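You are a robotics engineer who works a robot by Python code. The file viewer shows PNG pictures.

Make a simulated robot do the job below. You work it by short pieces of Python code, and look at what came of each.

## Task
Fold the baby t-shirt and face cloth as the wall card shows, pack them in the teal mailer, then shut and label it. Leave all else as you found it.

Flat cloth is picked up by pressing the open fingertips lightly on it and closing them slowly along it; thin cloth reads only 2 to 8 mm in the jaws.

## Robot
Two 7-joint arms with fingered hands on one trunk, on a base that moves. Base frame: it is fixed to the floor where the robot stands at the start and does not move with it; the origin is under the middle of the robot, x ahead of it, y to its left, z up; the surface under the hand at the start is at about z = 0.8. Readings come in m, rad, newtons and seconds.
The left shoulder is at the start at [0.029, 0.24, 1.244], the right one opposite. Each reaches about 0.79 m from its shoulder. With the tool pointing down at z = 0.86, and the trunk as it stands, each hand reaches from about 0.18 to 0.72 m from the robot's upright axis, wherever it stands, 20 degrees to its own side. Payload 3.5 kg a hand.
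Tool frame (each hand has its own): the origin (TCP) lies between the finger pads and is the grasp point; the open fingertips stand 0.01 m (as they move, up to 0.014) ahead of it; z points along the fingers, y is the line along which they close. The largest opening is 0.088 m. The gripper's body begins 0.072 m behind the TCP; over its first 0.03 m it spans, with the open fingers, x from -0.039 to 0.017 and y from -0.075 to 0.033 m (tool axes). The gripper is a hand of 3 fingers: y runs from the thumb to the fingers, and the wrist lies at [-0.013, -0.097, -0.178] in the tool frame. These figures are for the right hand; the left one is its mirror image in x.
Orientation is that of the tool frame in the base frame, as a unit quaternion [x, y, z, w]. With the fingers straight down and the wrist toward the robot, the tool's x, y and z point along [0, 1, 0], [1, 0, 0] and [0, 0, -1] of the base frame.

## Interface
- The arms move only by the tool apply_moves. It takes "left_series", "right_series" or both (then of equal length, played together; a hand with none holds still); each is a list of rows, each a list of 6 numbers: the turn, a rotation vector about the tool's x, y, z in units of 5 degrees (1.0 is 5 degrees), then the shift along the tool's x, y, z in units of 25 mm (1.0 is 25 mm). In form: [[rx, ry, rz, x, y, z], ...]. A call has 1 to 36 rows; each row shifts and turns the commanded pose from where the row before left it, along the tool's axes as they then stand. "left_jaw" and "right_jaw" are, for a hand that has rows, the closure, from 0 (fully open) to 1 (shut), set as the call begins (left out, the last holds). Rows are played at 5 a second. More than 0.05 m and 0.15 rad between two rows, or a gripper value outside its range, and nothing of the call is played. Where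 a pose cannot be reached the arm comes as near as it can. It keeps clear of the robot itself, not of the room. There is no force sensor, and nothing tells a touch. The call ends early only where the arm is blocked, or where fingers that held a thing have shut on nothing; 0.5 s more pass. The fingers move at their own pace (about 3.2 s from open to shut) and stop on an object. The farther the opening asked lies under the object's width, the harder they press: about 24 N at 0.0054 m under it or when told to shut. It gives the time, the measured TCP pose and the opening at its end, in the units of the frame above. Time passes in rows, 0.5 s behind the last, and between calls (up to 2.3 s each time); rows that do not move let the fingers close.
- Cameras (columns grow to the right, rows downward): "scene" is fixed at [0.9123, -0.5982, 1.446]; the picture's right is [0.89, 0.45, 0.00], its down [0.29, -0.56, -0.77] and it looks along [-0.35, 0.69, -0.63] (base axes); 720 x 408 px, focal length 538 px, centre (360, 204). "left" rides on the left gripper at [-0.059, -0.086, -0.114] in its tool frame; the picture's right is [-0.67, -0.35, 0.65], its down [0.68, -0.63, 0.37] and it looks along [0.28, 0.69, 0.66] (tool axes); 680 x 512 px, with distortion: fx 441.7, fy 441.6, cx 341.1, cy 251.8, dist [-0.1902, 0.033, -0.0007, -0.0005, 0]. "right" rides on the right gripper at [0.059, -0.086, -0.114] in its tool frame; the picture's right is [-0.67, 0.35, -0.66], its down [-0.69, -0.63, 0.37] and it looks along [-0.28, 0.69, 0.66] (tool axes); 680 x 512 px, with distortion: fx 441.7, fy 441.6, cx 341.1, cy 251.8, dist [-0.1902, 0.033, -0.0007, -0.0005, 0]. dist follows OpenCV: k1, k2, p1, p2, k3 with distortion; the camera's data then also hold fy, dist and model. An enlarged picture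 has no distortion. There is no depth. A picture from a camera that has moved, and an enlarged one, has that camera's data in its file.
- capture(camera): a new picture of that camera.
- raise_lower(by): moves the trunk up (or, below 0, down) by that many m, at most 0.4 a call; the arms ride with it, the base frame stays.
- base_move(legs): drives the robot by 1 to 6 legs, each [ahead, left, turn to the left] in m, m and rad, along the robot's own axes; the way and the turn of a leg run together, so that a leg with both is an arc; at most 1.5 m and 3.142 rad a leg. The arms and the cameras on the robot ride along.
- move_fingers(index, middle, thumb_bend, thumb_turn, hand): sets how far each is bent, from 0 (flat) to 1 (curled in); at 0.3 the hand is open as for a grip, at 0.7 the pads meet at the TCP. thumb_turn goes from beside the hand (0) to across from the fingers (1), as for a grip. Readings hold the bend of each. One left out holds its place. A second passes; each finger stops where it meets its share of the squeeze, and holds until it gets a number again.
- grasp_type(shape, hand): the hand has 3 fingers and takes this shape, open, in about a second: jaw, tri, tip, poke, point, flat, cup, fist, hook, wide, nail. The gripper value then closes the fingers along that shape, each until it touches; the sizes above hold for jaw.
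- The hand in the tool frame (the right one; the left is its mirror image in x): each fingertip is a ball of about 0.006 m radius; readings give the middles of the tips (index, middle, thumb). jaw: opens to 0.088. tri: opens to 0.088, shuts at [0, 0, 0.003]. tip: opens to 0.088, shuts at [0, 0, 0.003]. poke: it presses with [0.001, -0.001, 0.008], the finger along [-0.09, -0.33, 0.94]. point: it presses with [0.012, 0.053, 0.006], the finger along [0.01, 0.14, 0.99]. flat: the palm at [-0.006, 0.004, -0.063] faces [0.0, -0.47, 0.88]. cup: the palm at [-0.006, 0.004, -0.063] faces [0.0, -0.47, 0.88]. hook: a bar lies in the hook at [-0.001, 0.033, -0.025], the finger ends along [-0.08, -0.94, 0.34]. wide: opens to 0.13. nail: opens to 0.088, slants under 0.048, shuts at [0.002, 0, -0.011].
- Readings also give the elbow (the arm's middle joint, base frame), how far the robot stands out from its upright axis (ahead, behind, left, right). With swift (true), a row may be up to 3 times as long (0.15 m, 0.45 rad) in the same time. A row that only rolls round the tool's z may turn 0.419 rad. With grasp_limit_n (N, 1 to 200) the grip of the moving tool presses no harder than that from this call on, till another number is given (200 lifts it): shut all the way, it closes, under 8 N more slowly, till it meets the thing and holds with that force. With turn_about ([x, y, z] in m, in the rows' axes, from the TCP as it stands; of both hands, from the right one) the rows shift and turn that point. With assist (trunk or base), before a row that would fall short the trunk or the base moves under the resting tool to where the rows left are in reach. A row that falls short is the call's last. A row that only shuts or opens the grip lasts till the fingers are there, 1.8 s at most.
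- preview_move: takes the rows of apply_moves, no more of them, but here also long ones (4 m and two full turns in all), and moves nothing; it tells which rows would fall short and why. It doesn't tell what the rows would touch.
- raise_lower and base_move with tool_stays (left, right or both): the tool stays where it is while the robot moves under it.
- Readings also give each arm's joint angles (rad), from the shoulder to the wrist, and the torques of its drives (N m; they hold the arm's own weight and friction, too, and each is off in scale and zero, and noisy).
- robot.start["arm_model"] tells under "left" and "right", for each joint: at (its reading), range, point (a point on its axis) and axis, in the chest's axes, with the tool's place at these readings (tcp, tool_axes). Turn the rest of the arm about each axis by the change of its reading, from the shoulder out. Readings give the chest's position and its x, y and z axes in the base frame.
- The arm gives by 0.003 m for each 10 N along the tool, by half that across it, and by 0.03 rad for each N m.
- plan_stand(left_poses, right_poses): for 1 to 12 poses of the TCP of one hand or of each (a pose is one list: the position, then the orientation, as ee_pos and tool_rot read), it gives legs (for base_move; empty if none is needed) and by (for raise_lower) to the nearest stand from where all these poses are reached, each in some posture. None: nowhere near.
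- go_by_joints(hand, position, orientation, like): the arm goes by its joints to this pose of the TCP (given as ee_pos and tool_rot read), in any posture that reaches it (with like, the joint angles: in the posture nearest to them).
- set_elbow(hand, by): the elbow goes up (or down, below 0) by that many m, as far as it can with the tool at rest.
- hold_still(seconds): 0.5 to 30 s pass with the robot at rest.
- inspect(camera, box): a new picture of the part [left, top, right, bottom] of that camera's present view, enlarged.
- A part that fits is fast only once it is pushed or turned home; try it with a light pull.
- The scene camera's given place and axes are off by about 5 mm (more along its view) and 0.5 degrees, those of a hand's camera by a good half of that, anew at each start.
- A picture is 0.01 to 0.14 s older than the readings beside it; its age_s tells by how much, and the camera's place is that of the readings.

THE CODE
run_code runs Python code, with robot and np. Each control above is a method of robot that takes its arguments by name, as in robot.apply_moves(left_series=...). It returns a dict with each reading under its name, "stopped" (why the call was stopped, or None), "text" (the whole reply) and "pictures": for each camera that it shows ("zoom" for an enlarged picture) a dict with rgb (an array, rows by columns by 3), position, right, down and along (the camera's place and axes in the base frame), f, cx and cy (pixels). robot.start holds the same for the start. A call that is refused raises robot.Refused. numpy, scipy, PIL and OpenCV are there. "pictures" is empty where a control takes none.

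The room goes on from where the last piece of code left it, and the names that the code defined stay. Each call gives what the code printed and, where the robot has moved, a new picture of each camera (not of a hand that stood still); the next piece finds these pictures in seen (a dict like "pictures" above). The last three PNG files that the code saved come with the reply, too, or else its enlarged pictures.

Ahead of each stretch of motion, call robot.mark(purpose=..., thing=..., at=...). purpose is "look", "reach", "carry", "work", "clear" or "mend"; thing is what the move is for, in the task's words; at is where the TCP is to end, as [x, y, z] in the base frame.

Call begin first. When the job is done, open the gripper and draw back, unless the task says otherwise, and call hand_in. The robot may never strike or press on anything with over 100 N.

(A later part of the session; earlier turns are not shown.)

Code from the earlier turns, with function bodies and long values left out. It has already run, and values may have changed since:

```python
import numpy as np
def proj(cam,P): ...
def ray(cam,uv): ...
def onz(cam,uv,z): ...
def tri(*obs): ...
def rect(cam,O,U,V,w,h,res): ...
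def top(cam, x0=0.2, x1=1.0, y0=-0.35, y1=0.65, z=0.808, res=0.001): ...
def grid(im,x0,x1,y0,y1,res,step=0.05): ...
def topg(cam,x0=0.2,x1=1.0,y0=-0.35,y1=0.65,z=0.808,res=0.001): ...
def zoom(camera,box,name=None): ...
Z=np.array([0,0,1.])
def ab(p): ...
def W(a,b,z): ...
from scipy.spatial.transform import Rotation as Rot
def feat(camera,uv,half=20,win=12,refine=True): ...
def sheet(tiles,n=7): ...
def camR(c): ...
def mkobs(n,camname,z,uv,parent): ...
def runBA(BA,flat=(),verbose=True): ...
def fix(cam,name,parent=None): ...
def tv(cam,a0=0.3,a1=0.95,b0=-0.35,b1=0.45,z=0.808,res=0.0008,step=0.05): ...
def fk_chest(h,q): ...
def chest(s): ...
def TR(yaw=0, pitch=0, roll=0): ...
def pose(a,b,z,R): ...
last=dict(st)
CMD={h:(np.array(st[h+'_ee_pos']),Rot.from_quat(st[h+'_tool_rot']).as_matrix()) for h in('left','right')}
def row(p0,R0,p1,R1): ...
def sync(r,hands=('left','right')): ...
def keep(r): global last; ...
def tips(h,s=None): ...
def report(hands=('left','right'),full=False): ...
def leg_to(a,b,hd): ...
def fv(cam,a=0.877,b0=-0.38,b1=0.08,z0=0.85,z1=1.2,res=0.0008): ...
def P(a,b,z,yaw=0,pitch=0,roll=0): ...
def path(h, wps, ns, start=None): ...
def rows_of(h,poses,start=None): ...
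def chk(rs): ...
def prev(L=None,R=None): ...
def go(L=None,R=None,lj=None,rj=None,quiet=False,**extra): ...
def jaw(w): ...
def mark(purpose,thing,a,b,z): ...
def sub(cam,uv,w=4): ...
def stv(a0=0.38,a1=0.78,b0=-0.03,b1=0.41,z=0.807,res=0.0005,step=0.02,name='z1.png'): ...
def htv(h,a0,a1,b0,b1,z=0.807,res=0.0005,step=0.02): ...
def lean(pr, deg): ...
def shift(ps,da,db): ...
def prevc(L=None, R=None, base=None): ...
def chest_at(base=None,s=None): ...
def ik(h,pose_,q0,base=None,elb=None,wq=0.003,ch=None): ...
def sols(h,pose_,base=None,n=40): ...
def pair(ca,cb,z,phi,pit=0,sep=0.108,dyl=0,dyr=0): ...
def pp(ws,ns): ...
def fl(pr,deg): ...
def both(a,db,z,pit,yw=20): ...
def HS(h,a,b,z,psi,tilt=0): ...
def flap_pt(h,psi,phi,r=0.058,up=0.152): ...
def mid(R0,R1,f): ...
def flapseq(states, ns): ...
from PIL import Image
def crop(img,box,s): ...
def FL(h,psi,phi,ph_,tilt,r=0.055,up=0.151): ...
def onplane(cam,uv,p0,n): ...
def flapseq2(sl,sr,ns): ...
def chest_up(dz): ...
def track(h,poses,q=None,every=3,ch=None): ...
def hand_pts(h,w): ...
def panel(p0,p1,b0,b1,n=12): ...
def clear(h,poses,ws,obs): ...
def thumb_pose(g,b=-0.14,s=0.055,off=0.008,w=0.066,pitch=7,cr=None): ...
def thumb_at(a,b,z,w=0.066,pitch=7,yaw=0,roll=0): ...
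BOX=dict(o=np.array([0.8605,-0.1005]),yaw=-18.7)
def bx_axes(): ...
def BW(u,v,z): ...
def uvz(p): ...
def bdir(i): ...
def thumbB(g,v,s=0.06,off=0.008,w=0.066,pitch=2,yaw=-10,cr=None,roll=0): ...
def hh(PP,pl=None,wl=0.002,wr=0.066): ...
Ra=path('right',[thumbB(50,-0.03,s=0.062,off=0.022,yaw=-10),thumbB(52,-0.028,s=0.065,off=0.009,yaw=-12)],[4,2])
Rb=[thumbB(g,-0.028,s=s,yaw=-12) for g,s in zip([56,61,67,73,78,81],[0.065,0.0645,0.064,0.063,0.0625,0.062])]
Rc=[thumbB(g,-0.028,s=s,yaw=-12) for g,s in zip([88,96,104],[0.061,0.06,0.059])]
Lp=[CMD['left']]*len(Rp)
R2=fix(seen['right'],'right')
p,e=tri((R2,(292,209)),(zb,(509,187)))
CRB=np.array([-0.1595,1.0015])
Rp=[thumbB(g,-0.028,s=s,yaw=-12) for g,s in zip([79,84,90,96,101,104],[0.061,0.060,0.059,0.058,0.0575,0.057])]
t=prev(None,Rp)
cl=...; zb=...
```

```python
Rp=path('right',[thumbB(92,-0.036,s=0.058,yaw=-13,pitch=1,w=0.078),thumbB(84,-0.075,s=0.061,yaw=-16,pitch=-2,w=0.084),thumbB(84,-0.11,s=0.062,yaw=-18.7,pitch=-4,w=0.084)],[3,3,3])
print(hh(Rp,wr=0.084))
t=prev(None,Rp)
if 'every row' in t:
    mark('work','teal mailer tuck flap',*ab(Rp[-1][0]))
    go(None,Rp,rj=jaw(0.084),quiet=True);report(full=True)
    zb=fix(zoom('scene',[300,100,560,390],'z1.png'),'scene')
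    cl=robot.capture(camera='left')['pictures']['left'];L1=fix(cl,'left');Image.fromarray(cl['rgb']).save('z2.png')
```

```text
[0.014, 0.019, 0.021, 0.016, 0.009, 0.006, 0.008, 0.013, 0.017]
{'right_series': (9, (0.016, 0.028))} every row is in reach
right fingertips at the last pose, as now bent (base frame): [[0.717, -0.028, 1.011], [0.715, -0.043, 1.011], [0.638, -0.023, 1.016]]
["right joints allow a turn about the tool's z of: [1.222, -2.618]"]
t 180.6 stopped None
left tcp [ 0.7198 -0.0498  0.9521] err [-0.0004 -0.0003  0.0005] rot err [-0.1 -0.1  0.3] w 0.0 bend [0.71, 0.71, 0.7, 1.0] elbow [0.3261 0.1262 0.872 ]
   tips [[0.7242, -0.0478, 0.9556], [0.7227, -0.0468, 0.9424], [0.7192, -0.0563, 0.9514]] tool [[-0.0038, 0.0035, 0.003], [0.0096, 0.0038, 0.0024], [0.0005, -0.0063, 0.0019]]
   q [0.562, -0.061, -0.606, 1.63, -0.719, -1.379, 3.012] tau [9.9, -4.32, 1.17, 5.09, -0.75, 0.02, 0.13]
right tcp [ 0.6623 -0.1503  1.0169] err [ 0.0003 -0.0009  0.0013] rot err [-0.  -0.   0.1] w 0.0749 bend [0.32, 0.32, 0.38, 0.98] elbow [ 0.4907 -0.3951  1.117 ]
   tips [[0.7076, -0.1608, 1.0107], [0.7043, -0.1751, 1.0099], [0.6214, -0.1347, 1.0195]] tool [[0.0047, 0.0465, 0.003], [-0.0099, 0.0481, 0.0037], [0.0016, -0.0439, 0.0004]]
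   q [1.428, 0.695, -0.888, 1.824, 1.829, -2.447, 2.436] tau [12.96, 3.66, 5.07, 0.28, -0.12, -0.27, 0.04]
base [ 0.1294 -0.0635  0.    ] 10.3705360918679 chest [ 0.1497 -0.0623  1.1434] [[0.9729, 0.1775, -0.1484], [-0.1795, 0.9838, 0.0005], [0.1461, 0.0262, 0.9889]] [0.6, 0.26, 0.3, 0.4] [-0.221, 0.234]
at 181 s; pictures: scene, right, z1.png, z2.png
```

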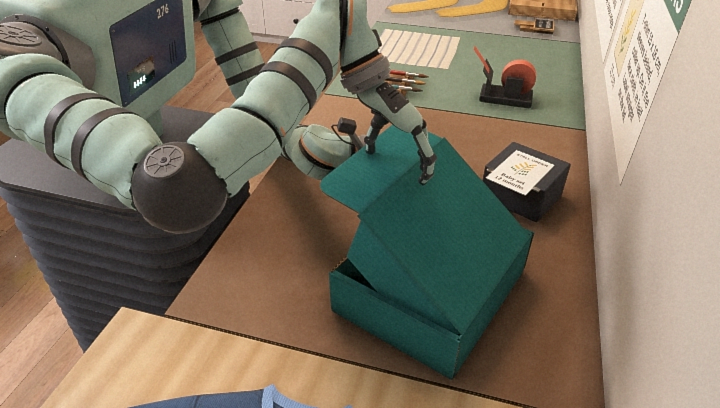

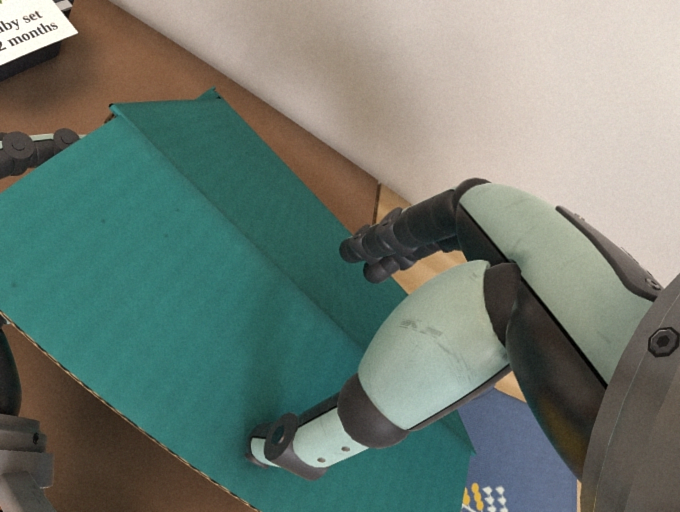

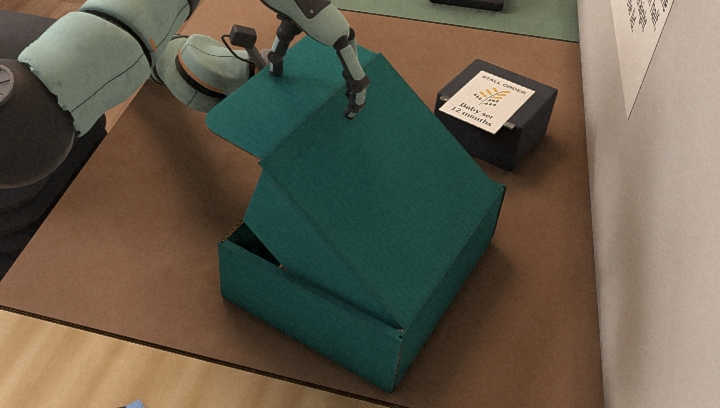

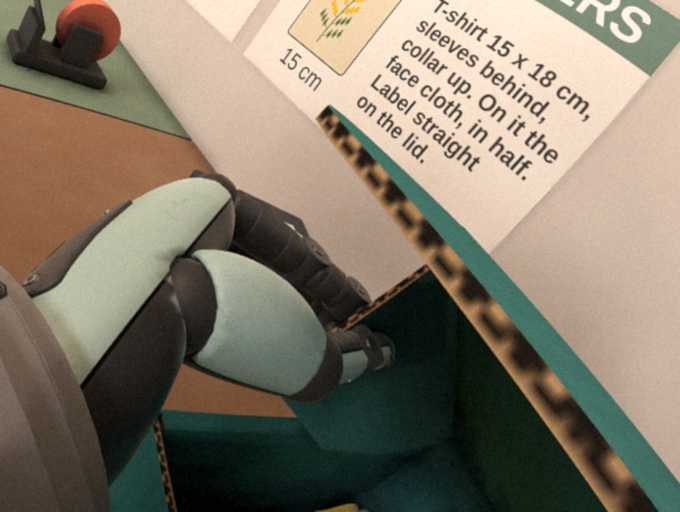

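```python
R2=fix(seen['right'],'right')
p,e=tri((R2,(112,104)),(zb,(381,54)));print('lid corner L',uvz(p),e)
p,e=tri((R2,(214,88)),(zb,(506,187)));print('rim BL',uvz(p),e)
for nm,uv,z in [('FRt',(219,243),0.886),('FRb',(223,297),0.8),('BRb',(392,392),0.8),('BRt',(401,337),0.886)]: print(nm,uvz(onz(zb,uv,z)))
for uv in [(259,164),(261,159),(235,146),(210,132)]: print('R edge',uvz(onplane(zb,uv,BW(0,-0.2215,1),bdir(1))))
print([uvz(W(*t_)) for t_ in tips('right')])
def wedge(cr,al,be,s=0.062,d=0.04,v=-0.11,ot=0.008,of=0.008,yaw=None):
    al_,de=np.radians(al),np.radians(be-al)
    T=np.array(cr)+s*np.array([-np.cos(de),-np.sin(de)])+ot*np.array([-np.sin(de),np.cos(de)])
    F=np.array(cr)+d*np.array([np.cos(al_),-np.sin(al_)])+of*np.array([np.sin(al_),np.cos(al_)])
    m=(T+F)/2;dv=F-T;R=TR(BOX['yaw'] if yaw is None else yaw,np.degrees(np.arctan2(dv[1],dv[0])))
    return (BW(m[0],v,m[1])-R[:,2]*0.003,R),np.linalg.norm(dv)-0.012
def hh2(p,wr):
    pl,Rl=CMD['left'];hp=hand_pts('left',0.002);lc=pl+hp[:,:3]@Rl.T
    D=np.linalg.norm((p[0]+hand_pts('right',wr)[:,:3]@p[1].T)[:,None]-lc[None],axis=2)-hp[None,:,3]-hp[:,None,3]
    return round(float(D.min()),3),np.unravel_index(D.argmin(),D.shape)
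for v in(-0.11,-0.13):
  for be in(40,50,60,80,108):
    p,w=wedge((-0.157,1.005),36.5,be,d=0.034,v=v);print(v,be,uvz(p[0]),round(w,4),round(np.degrees(np.arcsin(p[1][2,1])),1),hh2(p,w))
```

```text
lid corner L [-0.156   0.0017  1.0031] [0.0001, 0.0001]
rim BL [0.0057 0.0125 0.8856] [0.0001, 0.0001]
FRt [-0.1993 -0.2352  0.886 ]
FRb [-0.1992 -0.2332  0.8   ]
BRb [ 0.0044 -0.2315  0.8   ]
BRt [ 0.0031 -0.2321  0.886 ]
R edge [-0.1594 -0.2215  1.0012]
R edge [-0.1572 -0.2215  1.0082]
R edge [-0.1861 -0.2215  1.0095]
R edge [-0.2148 -0.2215  1.0126]
[array([-0.1255, -0.1062,  1.0107]), array([-0.124 , -0.1208,  1.0099]), array([-0.2155, -0.109 ,  1.0195])]
-0.11 40 [-0.1716 -0.11    1.0032] 0.0842 -10.8 (0.019, (np.int64(0), np.int64(10)))
-0.11 50 [-0.1718 -0.11    0.9977] 0.0825 -4.3 (0.019, (np.int64(1), np.int64(10)))
-0.11 60 [-0.1711 -0.11    0.9924] 0.0802 2.2 (0.014, (np.int64(2), np.int64(10)))
-0.11 80 [-0.167  -0.11    0.9826] 0.0737 15.6 (-0.002, (np.int64(10), np.int64(10)))
-0.11 108 [-0.1563 -0.11    0.9724] 0.061 35.6 (-0.024, (np.int64(9), np.int64(10)))
-0.13 40 [-0.1716 -0.13    1.0032] 0.0842 -10.8 (0.033, (np.int64(0), np.int64(10)))
-0.13 50 [-0.1718 -0.13    0.9977] 0.0825 -4.3 (0.032, (np.int64(1), np.int64(10)))
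-0.13 60 [-0.1711 -0.13    0.9924] 0.0802 2.2 (0.023, (np.int64(10), np.int64(10)))
-0.13 80 [-0.167  -0.13    0.9826] 0.0737 15.6 (-0.008, (np.int64(10), np.int64(10)))
-0.13 108 [-0.1563 -0.13    0.9724] 0.061 35.6 (-0.029, (np.int64(10), np.int64(10)))
at 181 s; pictures: none, as the robot has not moved
```

```python
CRB=np.array([-0.157,1.004])
Rp=[wedge(CRB,36.3,be,s=0.060,d=d_,of=of)[0] for be,d_,of in [(34,0.030,0.020),(39,0.032,0.016),(44,0.034,0.012),(49,0.036,0.0085),(52,0.037,0.007)]]
print([round(wedge(CRB,36.3,be,s=0.060,d=d_,of=of)[1],4) for be,d_,of in [(34,0.030,0.020),(52,0.037,0.007)]],uvz(CMD['right'][0]),uvz(Rp[0][0]))
t=prev(None,Rp)
if 'every row' in t:
    go(None,Rp,quiet=True);report(full=True)
    zb=fix(zoom('scene',[300,100,560,390],'z1.png'),'scene')
    cl=robot.capture(camera='left')['pictures']['left'];L1=fix(cl,'left');Image.fromarray(cl['rgb']).save('z2.png')
    print([uvz(W(*t_)) for t_ in tips('right')])
```

```text
[np.float64(0.0844), np.float64(0.0822)] [-0.1722 -0.11    1.0156] [-0.1684 -0.11    1.0114]
{'right_series': (5, (0.006, 0.055))} every row is in reach
right fingertips at the last pose, as now bent (base frame): [[0.726, -0.03, 0.989], [0.726, -0.045, 0.989], [0.637, -0.021, 0.998]]
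["right joints allow a turn about the tool's z of: [1.222, -2.618]"]
t 184.3 stopped None
left tcp [ 0.7198 -0.05    0.9517] err [-0.0004 -0.0005  0.0001] rot err [-0.1 -0.1  0.3] w 0.0 bend [0.71, 0.71, 0.7, 1.0] elbow [0.3261 0.1262 0.871 ]
   tips [[0.7249, -0.0481, 0.9545], [0.7227, -0.047, 0.942], [0.7196, -0.0557, 0.9512]] tool [[-0.0031, 0.0036, 0.0038], [0.0096, 0.0038, 0.0024], [0.0003, -0.0054, 0.002]]
   q [0.564, -0.063, -0.606, 1.63, -0.719, -1.379, 3.011] tau [11.36, -4.35, 1.66, 6.13, -1.17, 0.02, 0.22]
right tcp [ 0.6641 -0.1505  0.9966] err [-0.0003 -0.0002  0.002 ] rot err [ 0.5 -0.   0.1] w 0.0754 bend [0.32, 0.32, 0.38, 0.98] elbow [ 0.489  -0.3937  1.097 ]
   tips [[0.7093, -0.1608, 0.9894], [0.706, -0.1751, 0.9886], [0.6224, -0.1352, 0.9994]] tool [[0.0047, 0.0465, 0.003], [-0.0099, 0.0481, 0.0037], [0.001, -0.0445, 0.0012]]
   q [1.368, 0.668, -0.866, 1.81, 1.775, -2.433, 2.402] tau [11.57, 3.79, 4.14, -0.15, -0.19, -0.22, 0.03]
base [ 0.1294 -0.0635  0.    ] 10.3705360918679 chest [ 0.1497 -0.0623  1.1428] [[0.9728, 0.1775, -0.1489], [-0.1794, 0.9838, 0.0005], [0.1466, 0.0262, 0.9888]] [0.6, 0.26, 0.3, 0.4] [-0.221, 0.234]
[array([-0.1239, -0.1056,  0.9894]), array([-0.1224, -0.1202,  0.9886]), array([-0.2144, -0.1092,  0.9994])]
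at 185 s; pictures: scene, right, z1.png, z2.png
```

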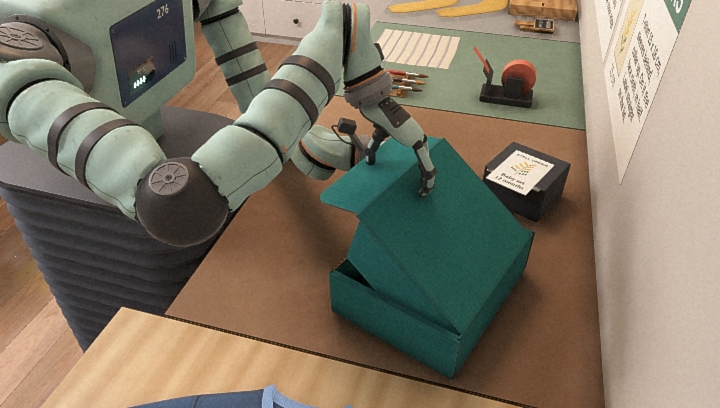

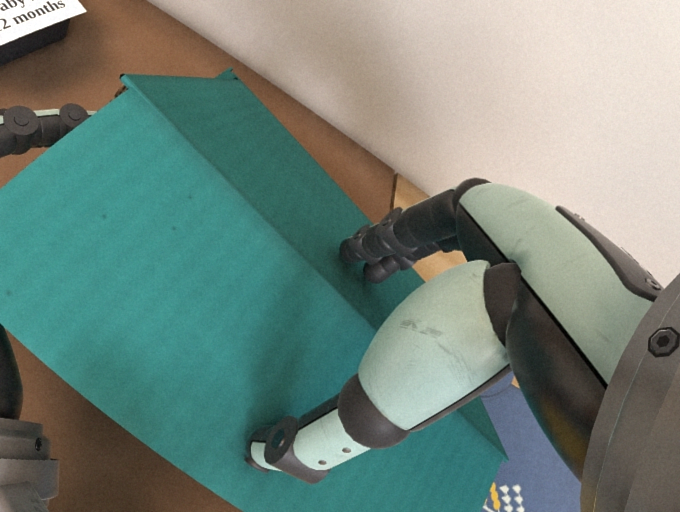

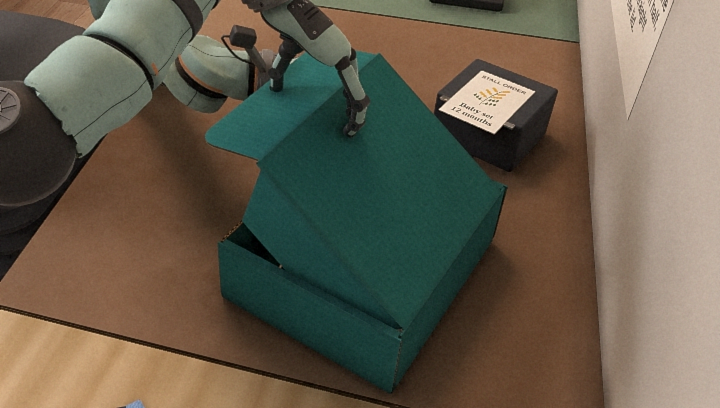

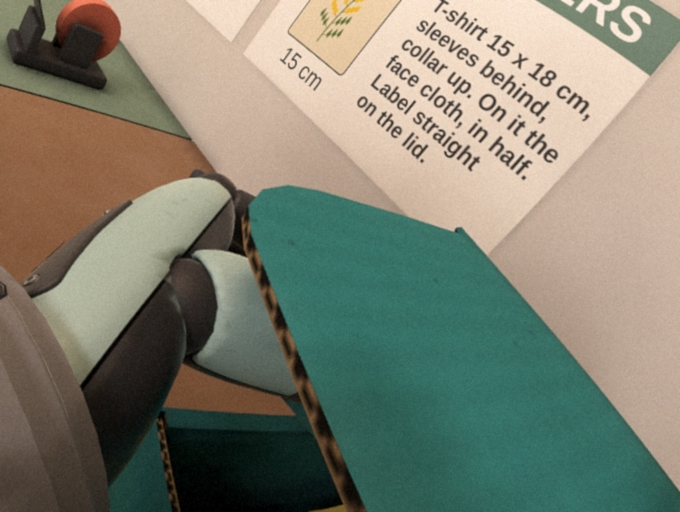

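```python
p0,R0_=CMD['left'];zh=R0_[:,2].copy();zh[2]=0;zh/=np.linalg.norm(zh)
Lp=path('left',[(p0-zh*0.002,R0_),(p0-zh*0.045-Z*0.003,R0_),HS('left',0.645,0.015,0.952,64,9),HS('left',0.645,0.055,0.965,60,14)],[3,3,3,3])
print([uvz(p[0]).round(3).tolist() for p in Lp])
t=prev(Lp,None)
if 'every row' in t:
    mark('clear','teal mailer side flap',*ab(Lp[-1][0]))
    go(Lp,None,lj=jaw(0.02),quiet=True);report(full=True)
    zb=fix(zoom('scene',[300,100,560,390],'z1.png'),'scene')
    cr=robot.capture(camera='right')['pictures']['right'];R2=fix(cr,'right');Image.fromarray(cr['rgb']).save('z2.png')
    print([uvz(W(*t_)) for t_ in tips('right')])
```

```text
[[-0.15, 0.003, 0.952], [-0.15, 0.003, 0.952], [-0.151, 0.003, 0.952], [-0.16, 0.003, 0.951], [-0.177, 0.004, 0.949], [-0.194, 0.006, 0.949], [-0.212, 0.013, 0.949], [-0.23, 0.026, 0.95], [-0.241, 0.04, 0.952], [-0.246, 0.055, 0.956], [-0.251, 0.07, 0.961], [-0.254, 0.078, 0.965]]
{'left_series': (12, (0.022, 0.044))} every row is in reach
left fingertips at the last pose, as now bent (base frame): [[0.629, 0.171, 0.968], [0.627, 0.174, 0.955], [0.624, 0.164, 0.964]]
["left joints allow a turn about the tool's z of: [5.061, -0.524]"]
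t 190.7 stopped None
left tcp [0.6456 0.0541 0.9655] err [ 0.0006 -0.0009  0.0005] rot err [-0.2  0.1  0. ] w 0.0211 bend [0.62, 0.61, 0.6, 1.0] elbow [0.2628 0.2242 0.849 ]
   tips [[0.656, 0.0652, 0.9679], [0.6544, 0.0673, 0.956], [0.6387, 0.038, 0.9656]] tool [[-0.0032, 0.0149, 0.0028], [0.009, 0.0159, 0.0034], [-0.0006, -0.0173, 0.0019]]
   q [0.3, 0.222, -0.515, 2.224, -0.26, -1.431, 2.585] tau [6.46, -1.18, 1.42, 3.7, -0.45, 0.17, 0.05]
right tcp [ 0.6643 -0.1503  0.9962] err [-0.0002 -0.      0.0016] rot err [-0.1  0.2  0.1] w 0.0749 bend [0.32, 0.32, 0.38, 0.98] elbow [ 0.4878 -0.3945  1.095 ]
   tips [[0.7095, -0.1606, 0.9895], [0.7062, -0.175, 0.9886], [0.6225, -0.135, 0.9986]] tool [[0.0047, 0.0465, 0.003], [-0.0099, 0.0481, 0.0037], [0.001, -0.0445, 0.0012]]
   q [1.358, 0.667, -0.862, 1.813, 1.754, -2.428, 2.395] tau [12.75, 4.22, 4.77, 0.75, -0.32, -0.24, 0.06]
base [ 0.1294 -0.0635  0.    ] 10.3705360918679 chest [ 0.1487 -0.0617  1.1438] [[0.973, 0.1775, -0.1472], [-0.1795, 0.9838, -0.0001], [0.1448, 0.0265, 0.9891]] [0.6, 0.26, 0.36, 0.4] [-0.221, 0.234]
[array([-0.1238, -0.1054,  0.9895]), array([-0.1223, -0.12  ,  0.9886]), array([-0.2143, -0.109 ,  0.9986])]
at 191 s; pictures: scene, left, z1.png, z2.png
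```

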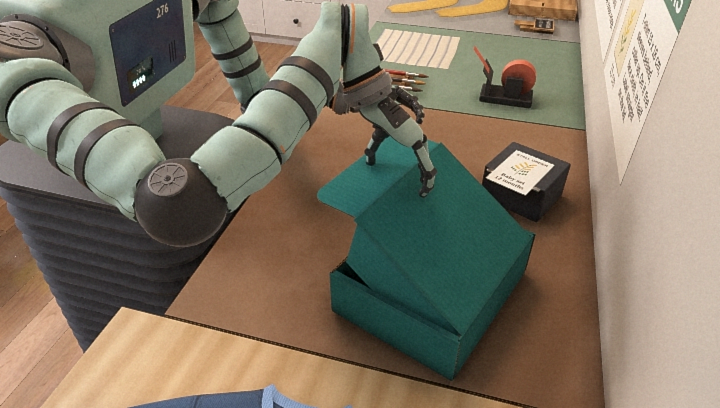

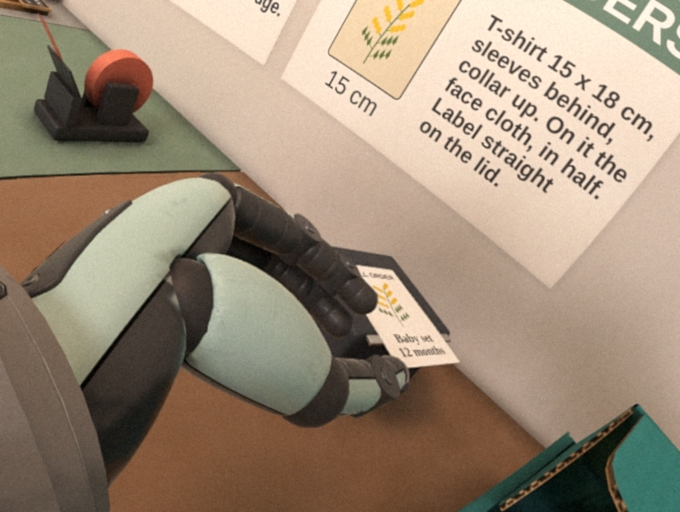

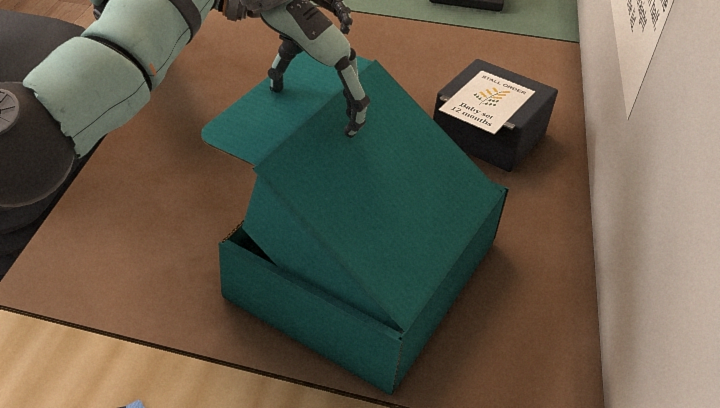

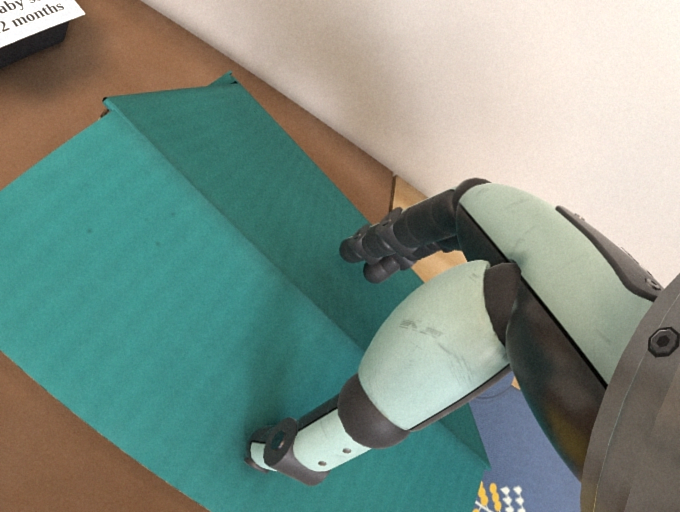

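```python
L1=fix(seen['left'],'left')
def state(zb,R2,cL_r,cL_s,edgeR,rim=None):
    p,e=tri((R2,cL_r),(zb,cL_s));print('lid corner L',uvz(p),e)
    for uv in edgeR: print('R edge',uvz(onplane(zb,uv,BW(0,-0.2215,1),bdir(1))))
state(zb,R2,(106,97),(377,61),[(253,169),(256,165),(230,153),(206,141)])
p,e=tri((R2,(106,97)),(L1,(637,405)));print('lid corner L',uvz(p),e)
p,e=tri((R2,(230,73)),(L1,(570,433)),(zb,(508,190)));print('rim BL',uvz(p),e)
for nm,uv,z in [('FRt',(219,244),0.886),('FRb',(223,298),0.8),('BRb',(392,393),0.8),('BRt',(401,338),0.886)]: print(nm,uvz(onz(zb,uv,z)))
zt=zoom('right',[200,380,380,512],'z3.png')
```

```text
lid corner L [-0.1601  0.0024  0.9922] [0.0002, 0.0002]
R edge [-0.1661 -0.2215  0.9919]
R edge [-0.1627 -0.2215  0.9984]
R edge [-0.1921 -0.2215  0.9983]
R edge [-0.2203 -0.2215  0.9994]
lid corner L [-0.1617  0.0008  0.9937] [0.0008, 0.0008]
rim BL [0.0088 0.0099 0.8858] [0.0016, 0.0015, 0.0007]
FRt [-0.1985 -0.2363  0.886 ]
FRb [-0.1984 -0.2343  0.8   ]
BRb [ 0.0049 -0.2324  0.8   ]
BRt [ 0.0036 -0.233   0.886 ]
at 193 s; pictures: z3.png
```

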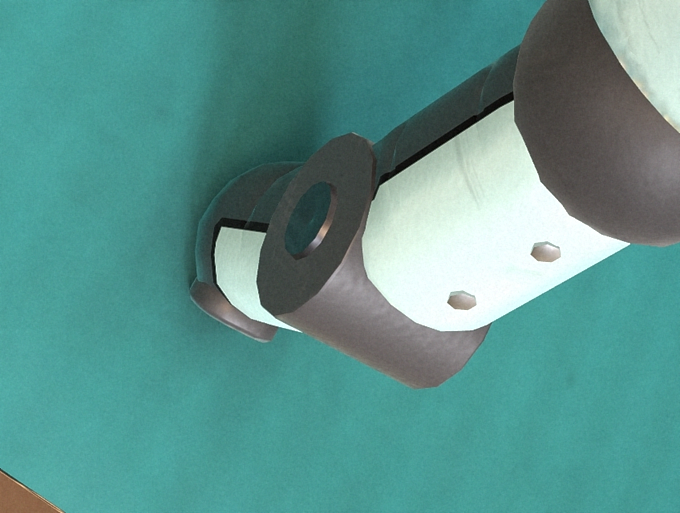

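```python
zt=fix(zoom('scene',[345,105,455,205],'z1.png'),'scene')
zl=fix(zoom('left',[440,370,680,512],'z2.png'),'left',seen['left'])
pr=np.array(last['right_ee_pos']);Rr=Rot.from_quat(last['right_tool_rot']).as_matrix()
print(proj(zt,pr+Rr@np.array([0.001,-0.0445,0.0012])),proj(R2,pr+Rr@np.array([0.001,-0.0445,0.0012])))
for uv in [(262,452),(287,445),(372,412),(500,290)]:
    p=onplane(R2,uv,pr,Rr[:,0]);print(uv,(Rr.T@(p-pr)).round(4),proj(zt,p).round(0))
```

```text
[246.798  233.6083] [267.41   440.7283]
(262, 452) [-0.     -0.0478  0.0029] [237. 235.]
(287, 445) [-0.     -0.0459 -0.0092] [244. 210.]
(372, 412) [ 0.     -0.0386 -0.0405] [269. 145.]
(500, 290) [-0.     -0.0092 -0.0723] [352. 100.]
at 195 s; pictures: z1.png, z2.png
```

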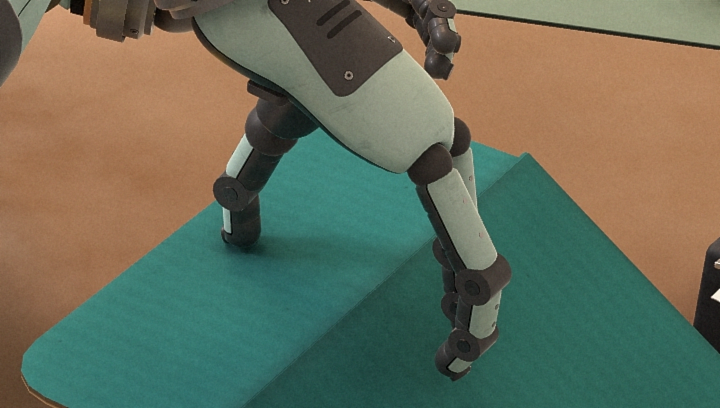

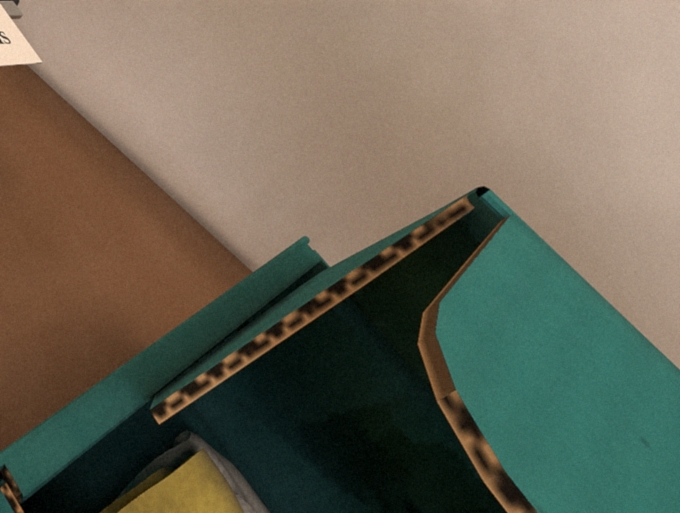

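```python
for uv in [(155,418),(158,424),(470,205)]: print('flap',uvz(onplane(zl,uv,BW(0,-0.001,1),bdir(1))))
for uv in [(0,455),(150,340),(303,239),(20,512),(150,403),(322,265)]: print('rim',uvz(onz(zl,uv,0.886)))
def prop_pose(u,v,z,psi=32,tilt=15,w=0.078):
    _,R=HS('left',0,0,0,psi+BOX['yaw'],tilt)
    return (BW(u,v,z)-R@np.array([0,-w/2-0.006,0.002]),R)
pp1=prop_pose(-0.156,-0.016,0.892)
hp=hand_pts('left',0.078)
print([uvz(pp1[0]+pp1[1]@x[:3]).round(3).tolist() for x in hp])
print([ab(pp1[0]+pp1[1]@x[:3]).round(3).tolist() for x in hp[4:9]])
print('knuckle',uvz(pp1[0]+pp1[1]@np.array([0,-0.0485,-0.017])))
pre=(pp1[0]-pp1[1][:,2]*0.045+Z*0.002,pp1[1])
Lp=path('left',[(W(0.685,0.035,0.93),mid(CMD['left'][1],pre[1],0.6)),pre],[6,5])
print(ab(pre[0]))
t=prev(Lp+[pp1],None);track('left',Lp,every=20)
```

```text
flap [-0.1187 -0.001   0.8742]
flap [-0.146  -0.001   0.8932]
flap [-0.1503 -0.001   0.9857]
rim [-0.1909  0.0127  0.886 ]
rim [-0.1159  0.0134  0.886 ]
rim [0.0072 0.0107 0.886 ]
rim [-0.1945  0.0028  0.886 ]
rim [-0.1333  0.0027  0.886 ]
rim [0.0043 0.0012 0.886 ]
[[-0.156, -0.015, 0.892], [-0.165, 0.003, 0.898], [-0.178, 0.024, 0.904], [-0.192, 0.051, 0.907], [-0.079, 0.031, 0.897], [-0.08, 0.033, 0.883], [-0.092, 0.063, 0.911], [-0.095, 0.068, 0.888], [-0.15, 0.077, 0.907], [-0.215, 0.078, 0.91], [-0.242, 0.044, 0.979], [-0.294, 0.107, 0.926]]
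[[0.795, -0.046, 0.897], [0.795, -0.044, 0.883], [0.793, -0.011, 0.911], [0.792, -0.005, 0.888], [0.744, 0.021, 0.907]]
knuckle [-0.1687 -0.0023  0.8969]
[ 0.741  -0.0111  0.9062]
{'left_series': (12, (0.046, 0.095))} every row is in reach
left fingertips at the last pose, as now bent (base frame): [[0.764, 0.085, 0.896], [0.764, 0.089, 0.884], [0.734, 0.074, 0.893]]
left 10 [ 0.741 -0.011  0.906] q [ 0.82  0.74 -0.87  1.58  0.23 -0.25  2.3 ] e 0.000 0.00 elbow [0.398 0.332 0.973] wrist [0.606 0.137 0.94 ]
at 197 s; pictures: scene
```

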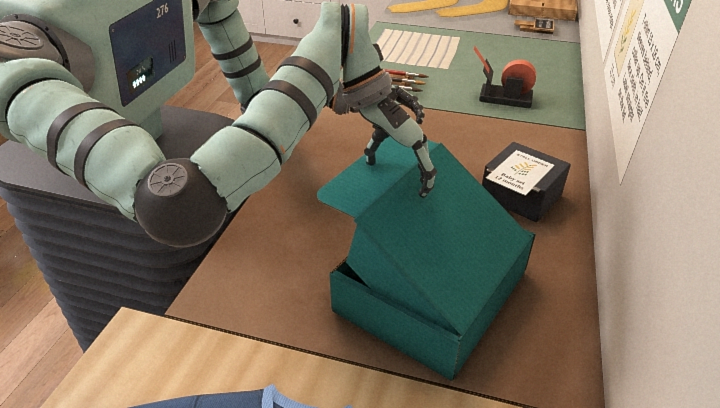

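```python
pp1=prop_pose(-0.156,-0.016,0.892,tilt=17)
pre=(pp1[0]-pp1[1][:,2]*0.042+Z*0.003,pp1[1])
Lp=path('left',[(W(0.695,0.028,0.935),mid(CMD['left'][1],pre[1],0.6)),pre],[7,6])
lab=np.array([W(0.784+0.07*i+0.046*j,0.046-0.03*i+0.105*j,0.876) for i in np.linspace(0,1,10) for j in np.linspace(0,1,14)])
print(min(clear('left',Lp,[0.078]*len(Lp),lab)))
t=prev(Lp,None)
if 'every row' in t:
    mark('reach','teal mailer side flap',*ab(pp1[0]))
    go(Lp,None,lj=jaw(0.078),quiet=True);report(['left'],full=True)
    print([uvz(W(*t_)) for t_ in tips('left')])
    zl=fix(zoom('left',[340,250,680,512],'z2.png'),'left',seen['left'])
```

```text
(0.02, 7)
{'left_series': (13, (0.014, 0.082))} every row is in reach
left fingertips at the last pose, as now bent (base frame): [[0.748, 0.122, 0.912], [0.747, 0.126, 0.899], [0.718, 0.111, 0.908]]
["left joints allow a turn about the tool's z of: [1.745, -2.269]"]
t 202.2 stopped None
left tcp [ 0.7426 -0.0148  0.9081] err [ 0.0009 -0.0005  0.0002] rot err [ 0.  -0.1  0.2] w 0.077 bend [0.35, 0.35, 0.35, 0.98] elbow [0.3992 0.3304 0.975 ]
   tips [[0.7871, -0.0077, 0.9123], [0.787, -0.0041, 0.8979], [0.6976, -0.0278, 0.9068]] tool [[-0.0048, 0.0449, 0.0019], [0.01, 0.0456, 0.0027], [0.0004, -0.0468, 0.0026]]
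   q [0.824, 0.733, -0.855, 1.602, 0.346, -0.311, 2.197] tau [12.04, 3.87, 5.49, 2.66, -0.07, 0.27, 0.09]
base [ 0.1294 -0.0635  0.    ] 10.3705360918679 chest [ 0.1497 -0.0613  1.144 ] [[0.973, 0.1775, -0.1478], [-0.1795, 0.9838, -0.0003], [0.1454, 0.0269, 0.989]] [0.67, 0.26, 0.47, 0.4] [-0.221, 0.234]
[array([-0.0993,  0.0644,  0.9123]), array([-0.1006,  0.0678,  0.8979]), array([-0.1776,  0.0166,  0.9068])]
at 202 s; pictures: scene, left, z2.png
```

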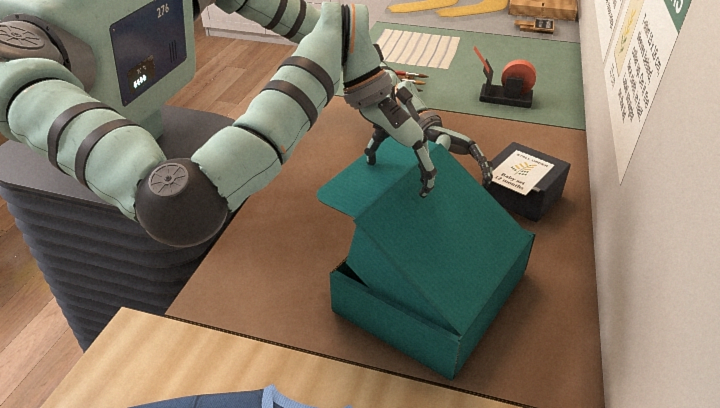

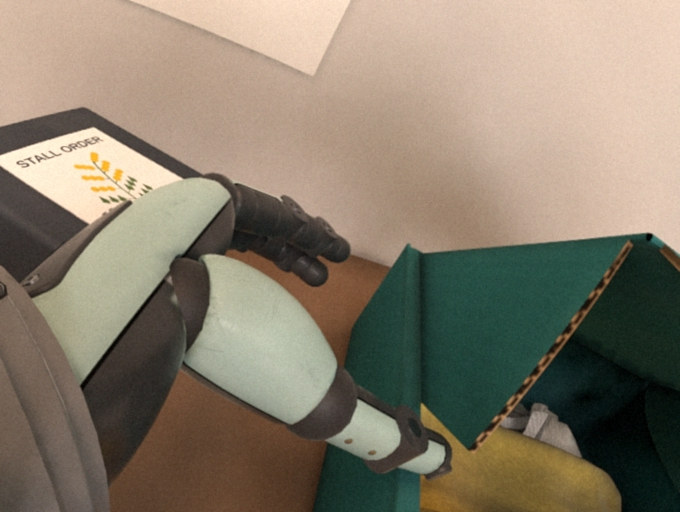

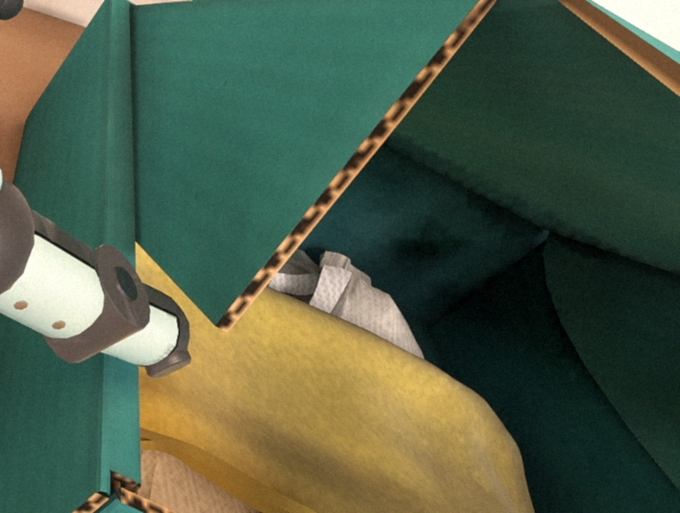

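```python
L2=fix(seen['left'],'left')
zl_old=None
print('apex on z',uvz(onz(zl,(136,242),0.886)),'on plane',uvz(onplane(zl,(136,242),BW(0,0.002,1),bdir(1))))
print('corner on plane',uvz(onplane(zl,(218,326),BW(0,0.002,1),bdir(1))))
p,e=tri((zl,(218,326)),(L1,(498,510)));print('corner tri',uvz(p),e)
p,e=tri((L2,(408,243)),(L1,(570,433)));print('rim BL',uvz(p),e)
p,e=tri((L2,(649,235)),(L1,(637,405)));print('lid corner',uvz(p),e)
for uv in [(140,470),(138,380),(103,470),(104,380),(112,472)]: print('rim',uvz(onz(zl,uv,0.886)))
```

```text
apex on z [-0.1347  0.001   0.886 ] on plane [-0.1365  0.002   0.8875]
corner on plane [-0.1774  0.002   0.9134]
corner tri [-0.1775  0.0021  0.914 ] [0.0005, 0.0005]
rim BL [0.0226 0.009  0.8812] [0.0, 0.0]
lid corner [-0.1596 -0.0002  0.9919] [0.0009, 0.0009]
rim [-0.1907  0.0021  0.886 ]
rim [-0.1729  0.0018  0.886 ]
rim [-0.1936  0.0099  0.886 ]
rim [-0.1764  0.0099  0.886 ]
rim [-0.1932  0.008   0.886 ]
at 202 s; pictures: none, as the robot has not moved
```

```python
pa=prop_pose(-0.1535,-0.0195,0.889,tilt=17);pb=prop_pose(-0.1485,-0.0205,0.8875,tilt=17)
Lp=path('left',[pa,pb],[4,2])
t=prev(Lp,None)
if 'every row' in t:
    go(Lp,None,quiet=True);report(['left'],full=True)
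    print([uvz(W(*t_)) for t_ in tips('left')])
    zl=fix(zoom('left',[300,300,560,512],'z2.png'),'left',seen['left'])
    zb=fix(zoom('scene',[300,100,560,390],'z1.png'),'scene')
```

```text
{'left_series': (6, (0.015, 0.0))} every row is in reach
left fingertips at the last pose, as now bent (base frame): [[0.798, 0.091, 0.893], [0.797, 0.095, 0.879], [0.714, 0.057, 0.888]]
["left joints allow a turn about the tool's z of: [1.396, -2.269]"]
t 205.8 stopped None
left tcp [ 0.7576 -0.061   0.8887] err [ 0.001  -0.0009  0.0006] rot err [ 0.  -0.1  0.2] w 0.079 bend [0.35, 0.35, 0.24, 0.97] elbow [0.4129 0.2831 0.956 ]
   tips [[0.8021, -0.0539, 0.8929], [0.802, -0.0502, 0.8785], [0.7125, -0.0733, 0.8887]] tool [[-0.0048, 0.0449, 0.0019], [0.01, 0.0456, 0.0027], [-0.0006, -0.0468, 0.0016]]
   q [0.855, 0.56, -0.85, 1.447, 0.293, -0.307, 2.155] tau [12.62, 2.34, 5.87, 3.24, -0.21, 0.37, 0.1]
base [ 0.1294 -0.0635  0.    ] 10.3705360918679 chest [ 0.1498 -0.0616  1.144 ] [[0.9729, 0.1774, -0.148], [-0.1794, 0.9838, -0.0002], [0.1456, 0.0267, 0.989]] [0.68, 0.26, 0.42, 0.4] [-0.221, 0.234]
[array([-0.0703,  0.0254,  0.8929]), array([-0.0715,  0.0289,  0.8785]), array([-0.1489, -0.0217,  0.8887])]
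at 206 s; pictures: scene, left, z2.png, z1.png
```

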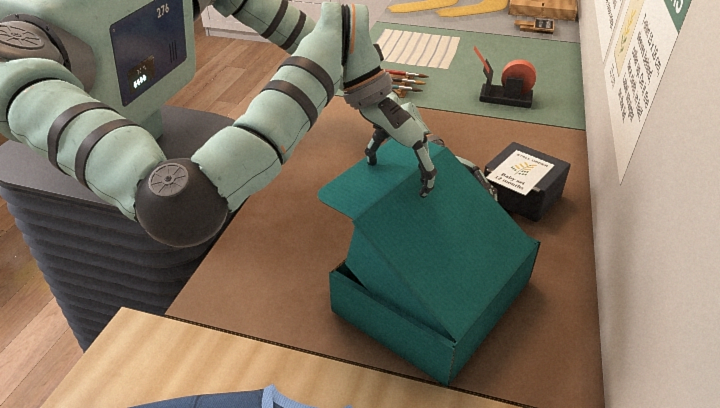

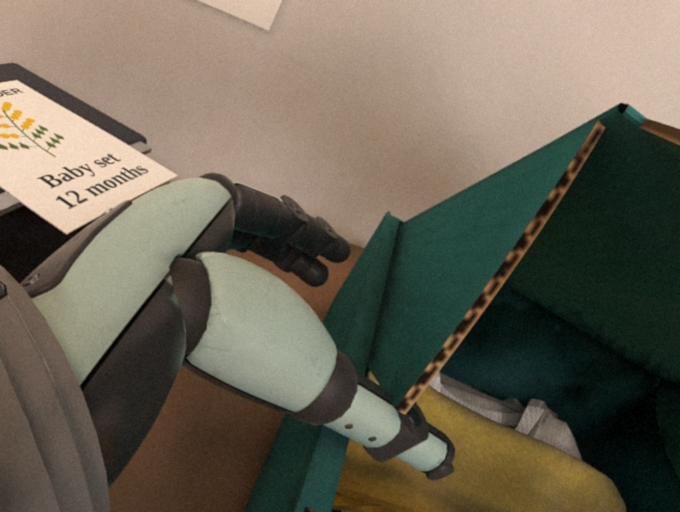

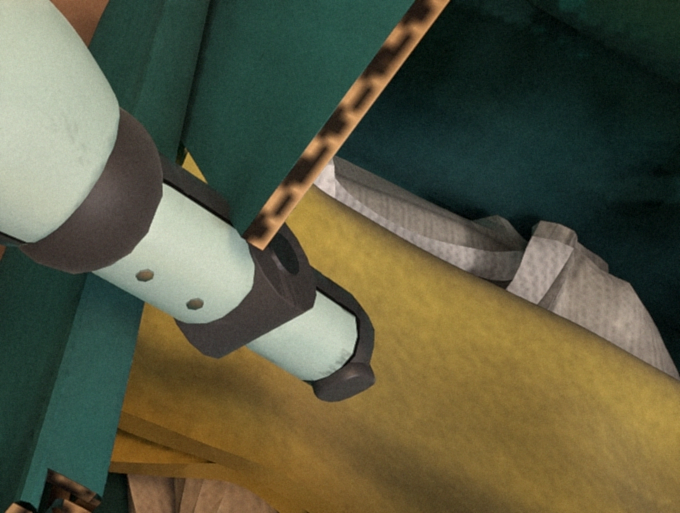

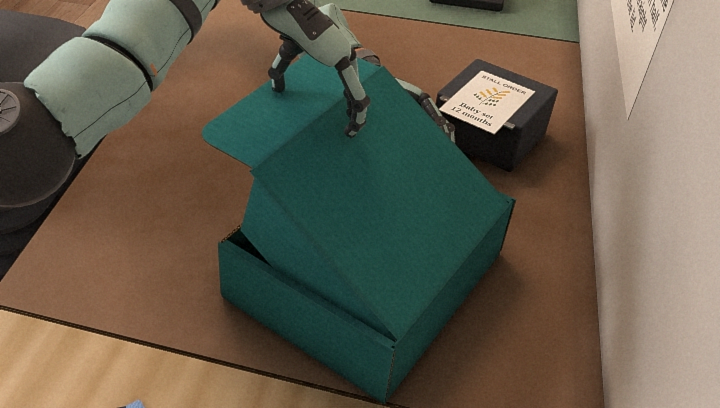

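```python
L2=fix(seen['left'],'left')
cr=robot.capture(camera='right')['pictures']['right'];R2=fix(cr,'right');Image.fromarray(cr['rgb']).save('z3.png')
zd=fix(zoom('scene',[315,215,555,395],'z1.png'),'scene')
pFR=ab(onz(zb,(219,243),0.886));pBR=ab(onz(zb,(393,348),0.886));pFRb=ab(onz(zb,(223,297),0.8));pBRb=ab(onz(zb,(385,402),0.8))
pBL,e=tri((L2,(389,212)),(zb,(516,201)));pBL=ab(pBL)
pc,e2=tri((L2,(622,104)),(zb,(383,66)));pc=ab(pc)
print(pFR,pBR,pFRb,pBRb,pBL,e,pc,e2)
print(np.degrees(np.arctan2(*(pBR-pFR)[[1,0]])),np.degrees(np.arctan2(*(pBRb-pFRb)[[1,0]])),np.degrees(np.arctan2(*(pBL-pBR)[[1,0]]))-90)
for uv in [(300,380),(560,425-20)]: print('table edge',ab(onz(zb,uv,0.8)))
print('table edge',ab(onz(zb,(0,307),0.8)),ab(onz(zb,(380,402),0.8)))
```

```text
[ 0.5963 -0.2594  0.886 ] [ 0.784 -0.335  0.886] [ 0.597  -0.2575  0.8   ] [ 0.7858 -0.3338  0.8   ] [ 0.8815 -0.1096  0.8856] [0.0004, 0.0004] [ 0.7174 -0.0529  0.9908] [0.0002, 0.0002]
-21.94514444580156 -22.00754560123984 -23.390395400264538
table edge [ 0.7023 -0.3336  0.8   ]
table edge [ 0.9455 -0.2897  0.8   ]
table edge [ 0.3732 -0.3382  0.8   ] [ 0.7812 -0.3351  0.8   ]
at 208 s; pictures: z3.png, z1.png
```

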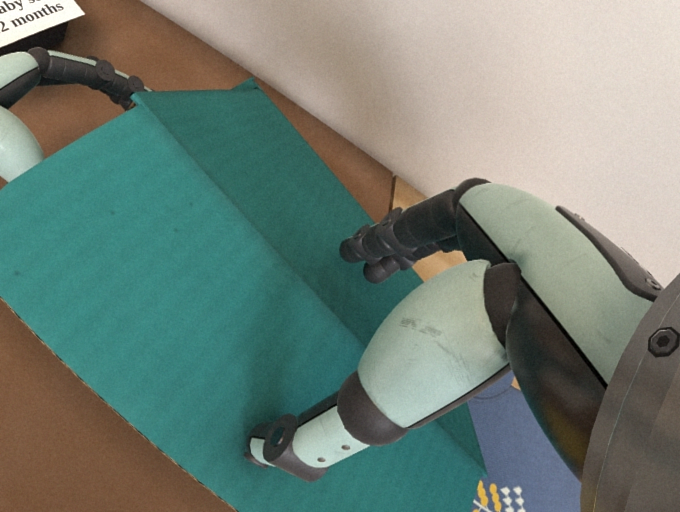

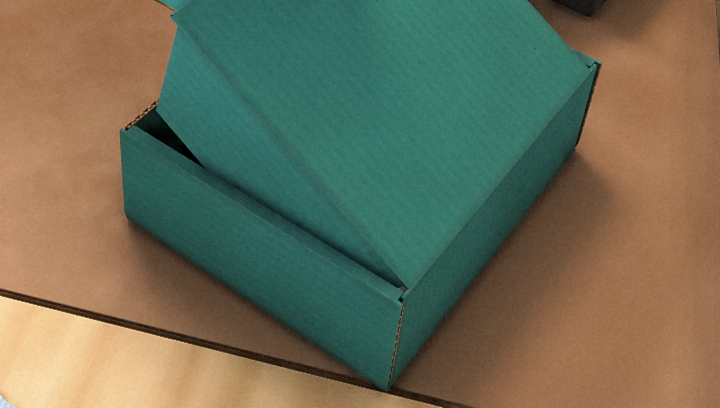

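```python
BOX=dict(o=np.array([0.871,-0.1166]),yaw=-22.6)
print(uvz(W(*pc)),[uvz(W(*t_)) for t_ in tips('right')],[uvz(W(*t_)) for t_ in tips('left')])
CRB=np.array([-0.165,0.9915])
from scipy.optimize import brentq
def wedge_w(cr,al,be,w,s=0.058,of=0.008,v=-0.111,yaw=None,ot=0.008):
    d=brentq(lambda d:wedge(cr,al,be,s=s,d=d,of=of,ot=ot)[1]-w,0.005,0.12)
    return wedge(cr,al,be,s=s,d=d,of=of,v=v,yaw=yaw,ot=ot)[0],d
out=[wedge_w(CRB,32,be,0.080,s=s_,of=of,yaw=yw) for be,s_,of,yw in [(35,0.0575,0.015,-19.3),(41,0.058,0.013,-20.3),(48,0.058,0.011,-21.3),(55,0.058,0.009,-22.2),(61,0.058,0.0075,-22.6),(65,0.058,0.0065,-22.6)]]
Rp=[o[0] for o in out];print([round(o[1],3) for o in out],uvz(CMD['right'][0]),uvz(Rp[0][0]),hh(Rp,wl=0.078,wr=0.08))
t=prev(None,Rp)
if 'every row' in t:
    mark('work','teal mailer tuck flap',*ab(Rp[-1][0]))
    go(None,Rp,quiet=True);report(full=True)
    zb=fix(zoom('scene',[300,100,560,400],'z1.png'),'scene')
    cl=robot.capture(camera='left')['pictures']['left'];L2=fix(cl,'left');Image.fromarray(cl['rgb']).save('z2.png')
    print([uvz(W(*t_)) for t_ in tips('right')])
```

```text
[-0.1663 -0.0002  0.9908] [array([-0.1317, -0.1026,  0.9893]), array([-0.1292, -0.1171,  0.9884]), array([-0.2221, -0.1123,  0.9992])] [array([-0.0877,  0.0314,  0.8929]), array([-0.0892,  0.0347,  0.8785]), array([-0.163 , -0.021 ,  0.8887])]
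[0.03, 0.031, 0.033, 0.036, 0.039, 0.041] [-0.1777 -0.1105  0.9946] [-0.1768 -0.111   0.9953] [0.105, 0.098, 0.09, 0.083, 0.077, 0.073]
{'right_series': (6, (0.005, 0.05))} every row is in reach
right fingertips at the last pose, as now bent (base frame): [[0.732, -0.035, 0.977], [0.731, -0.05, 0.977], [0.643, -0.02, 0.97]]
["right joints allow a turn about the tool's z of: [0.349, -3.142]"]
t 211.9 stopped None
left tcp [ 0.7576 -0.0607  0.889 ] err [ 0.001  -0.0006  0.0009] rot err [0. 0. 0.] w 0.0768 bend [0.35, 0.35, 0.35, 0.98] elbow [0.4131 0.2841 0.956 ]
   tips [[0.802, -0.0535, 0.8931], [0.8019, -0.0498, 0.8787], [0.7127, -0.0726, 0.8887]] tool [[-0.0048, 0.0449, 0.0019], [0.01, 0.0456, 0.0027], [-0.0001, -0.0464, 0.0013]]
   q [0.857, 0.56, -0.852, 1.447, 0.295, -0.309, 2.155] tau [12.72, 3.11, 5.03, 2.71, -0.14, 0.33, 0.06]
right tcp [ 0.6692 -0.1524  0.976 ] err [0.0001 0.0004 0.0022] rot err [ 0.1 -0.2 -0.1] w 0.0739 bend [0.32, 0.32, 0.38, 0.97] elbow [ 0.4852 -0.392   1.084 ]
   tips [[0.714, -0.1659, 0.9772], [0.71, -0.18, 0.9767], [0.6285, -0.134, 0.972]] tool [[0.0047, 0.0465, 0.003], [-0.0099, 0.0481, 0.0037], [0.0014, -0.0448, 0.0]]
   q [1.333, 0.654, -0.969, 1.881, 1.576, -2.457, 2.532] tau [12.45, 3.87, 5.06, 0.08, -0.47, -0.26, 0.04]
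base [ 0.1294 -0.0635  0.    ] 10.3705360918679 chest [ 0.1494 -0.0613  1.144 ] [[0.973, 0.1774, -0.1476], [-0.1795, 0.9838, -0.0004], [0.1451, 0.0269, 0.9891]] [0.68, 0.26, 0.42, 0.39] [-0.221, 0.234]
[array([-0.126 , -0.1058,  0.9772]), array([-0.1243, -0.1204,  0.9767]), array([-0.2172, -0.1093,  0.972 ])]
at 212 s; pictures: scene, right, z1.png, z2.png
```

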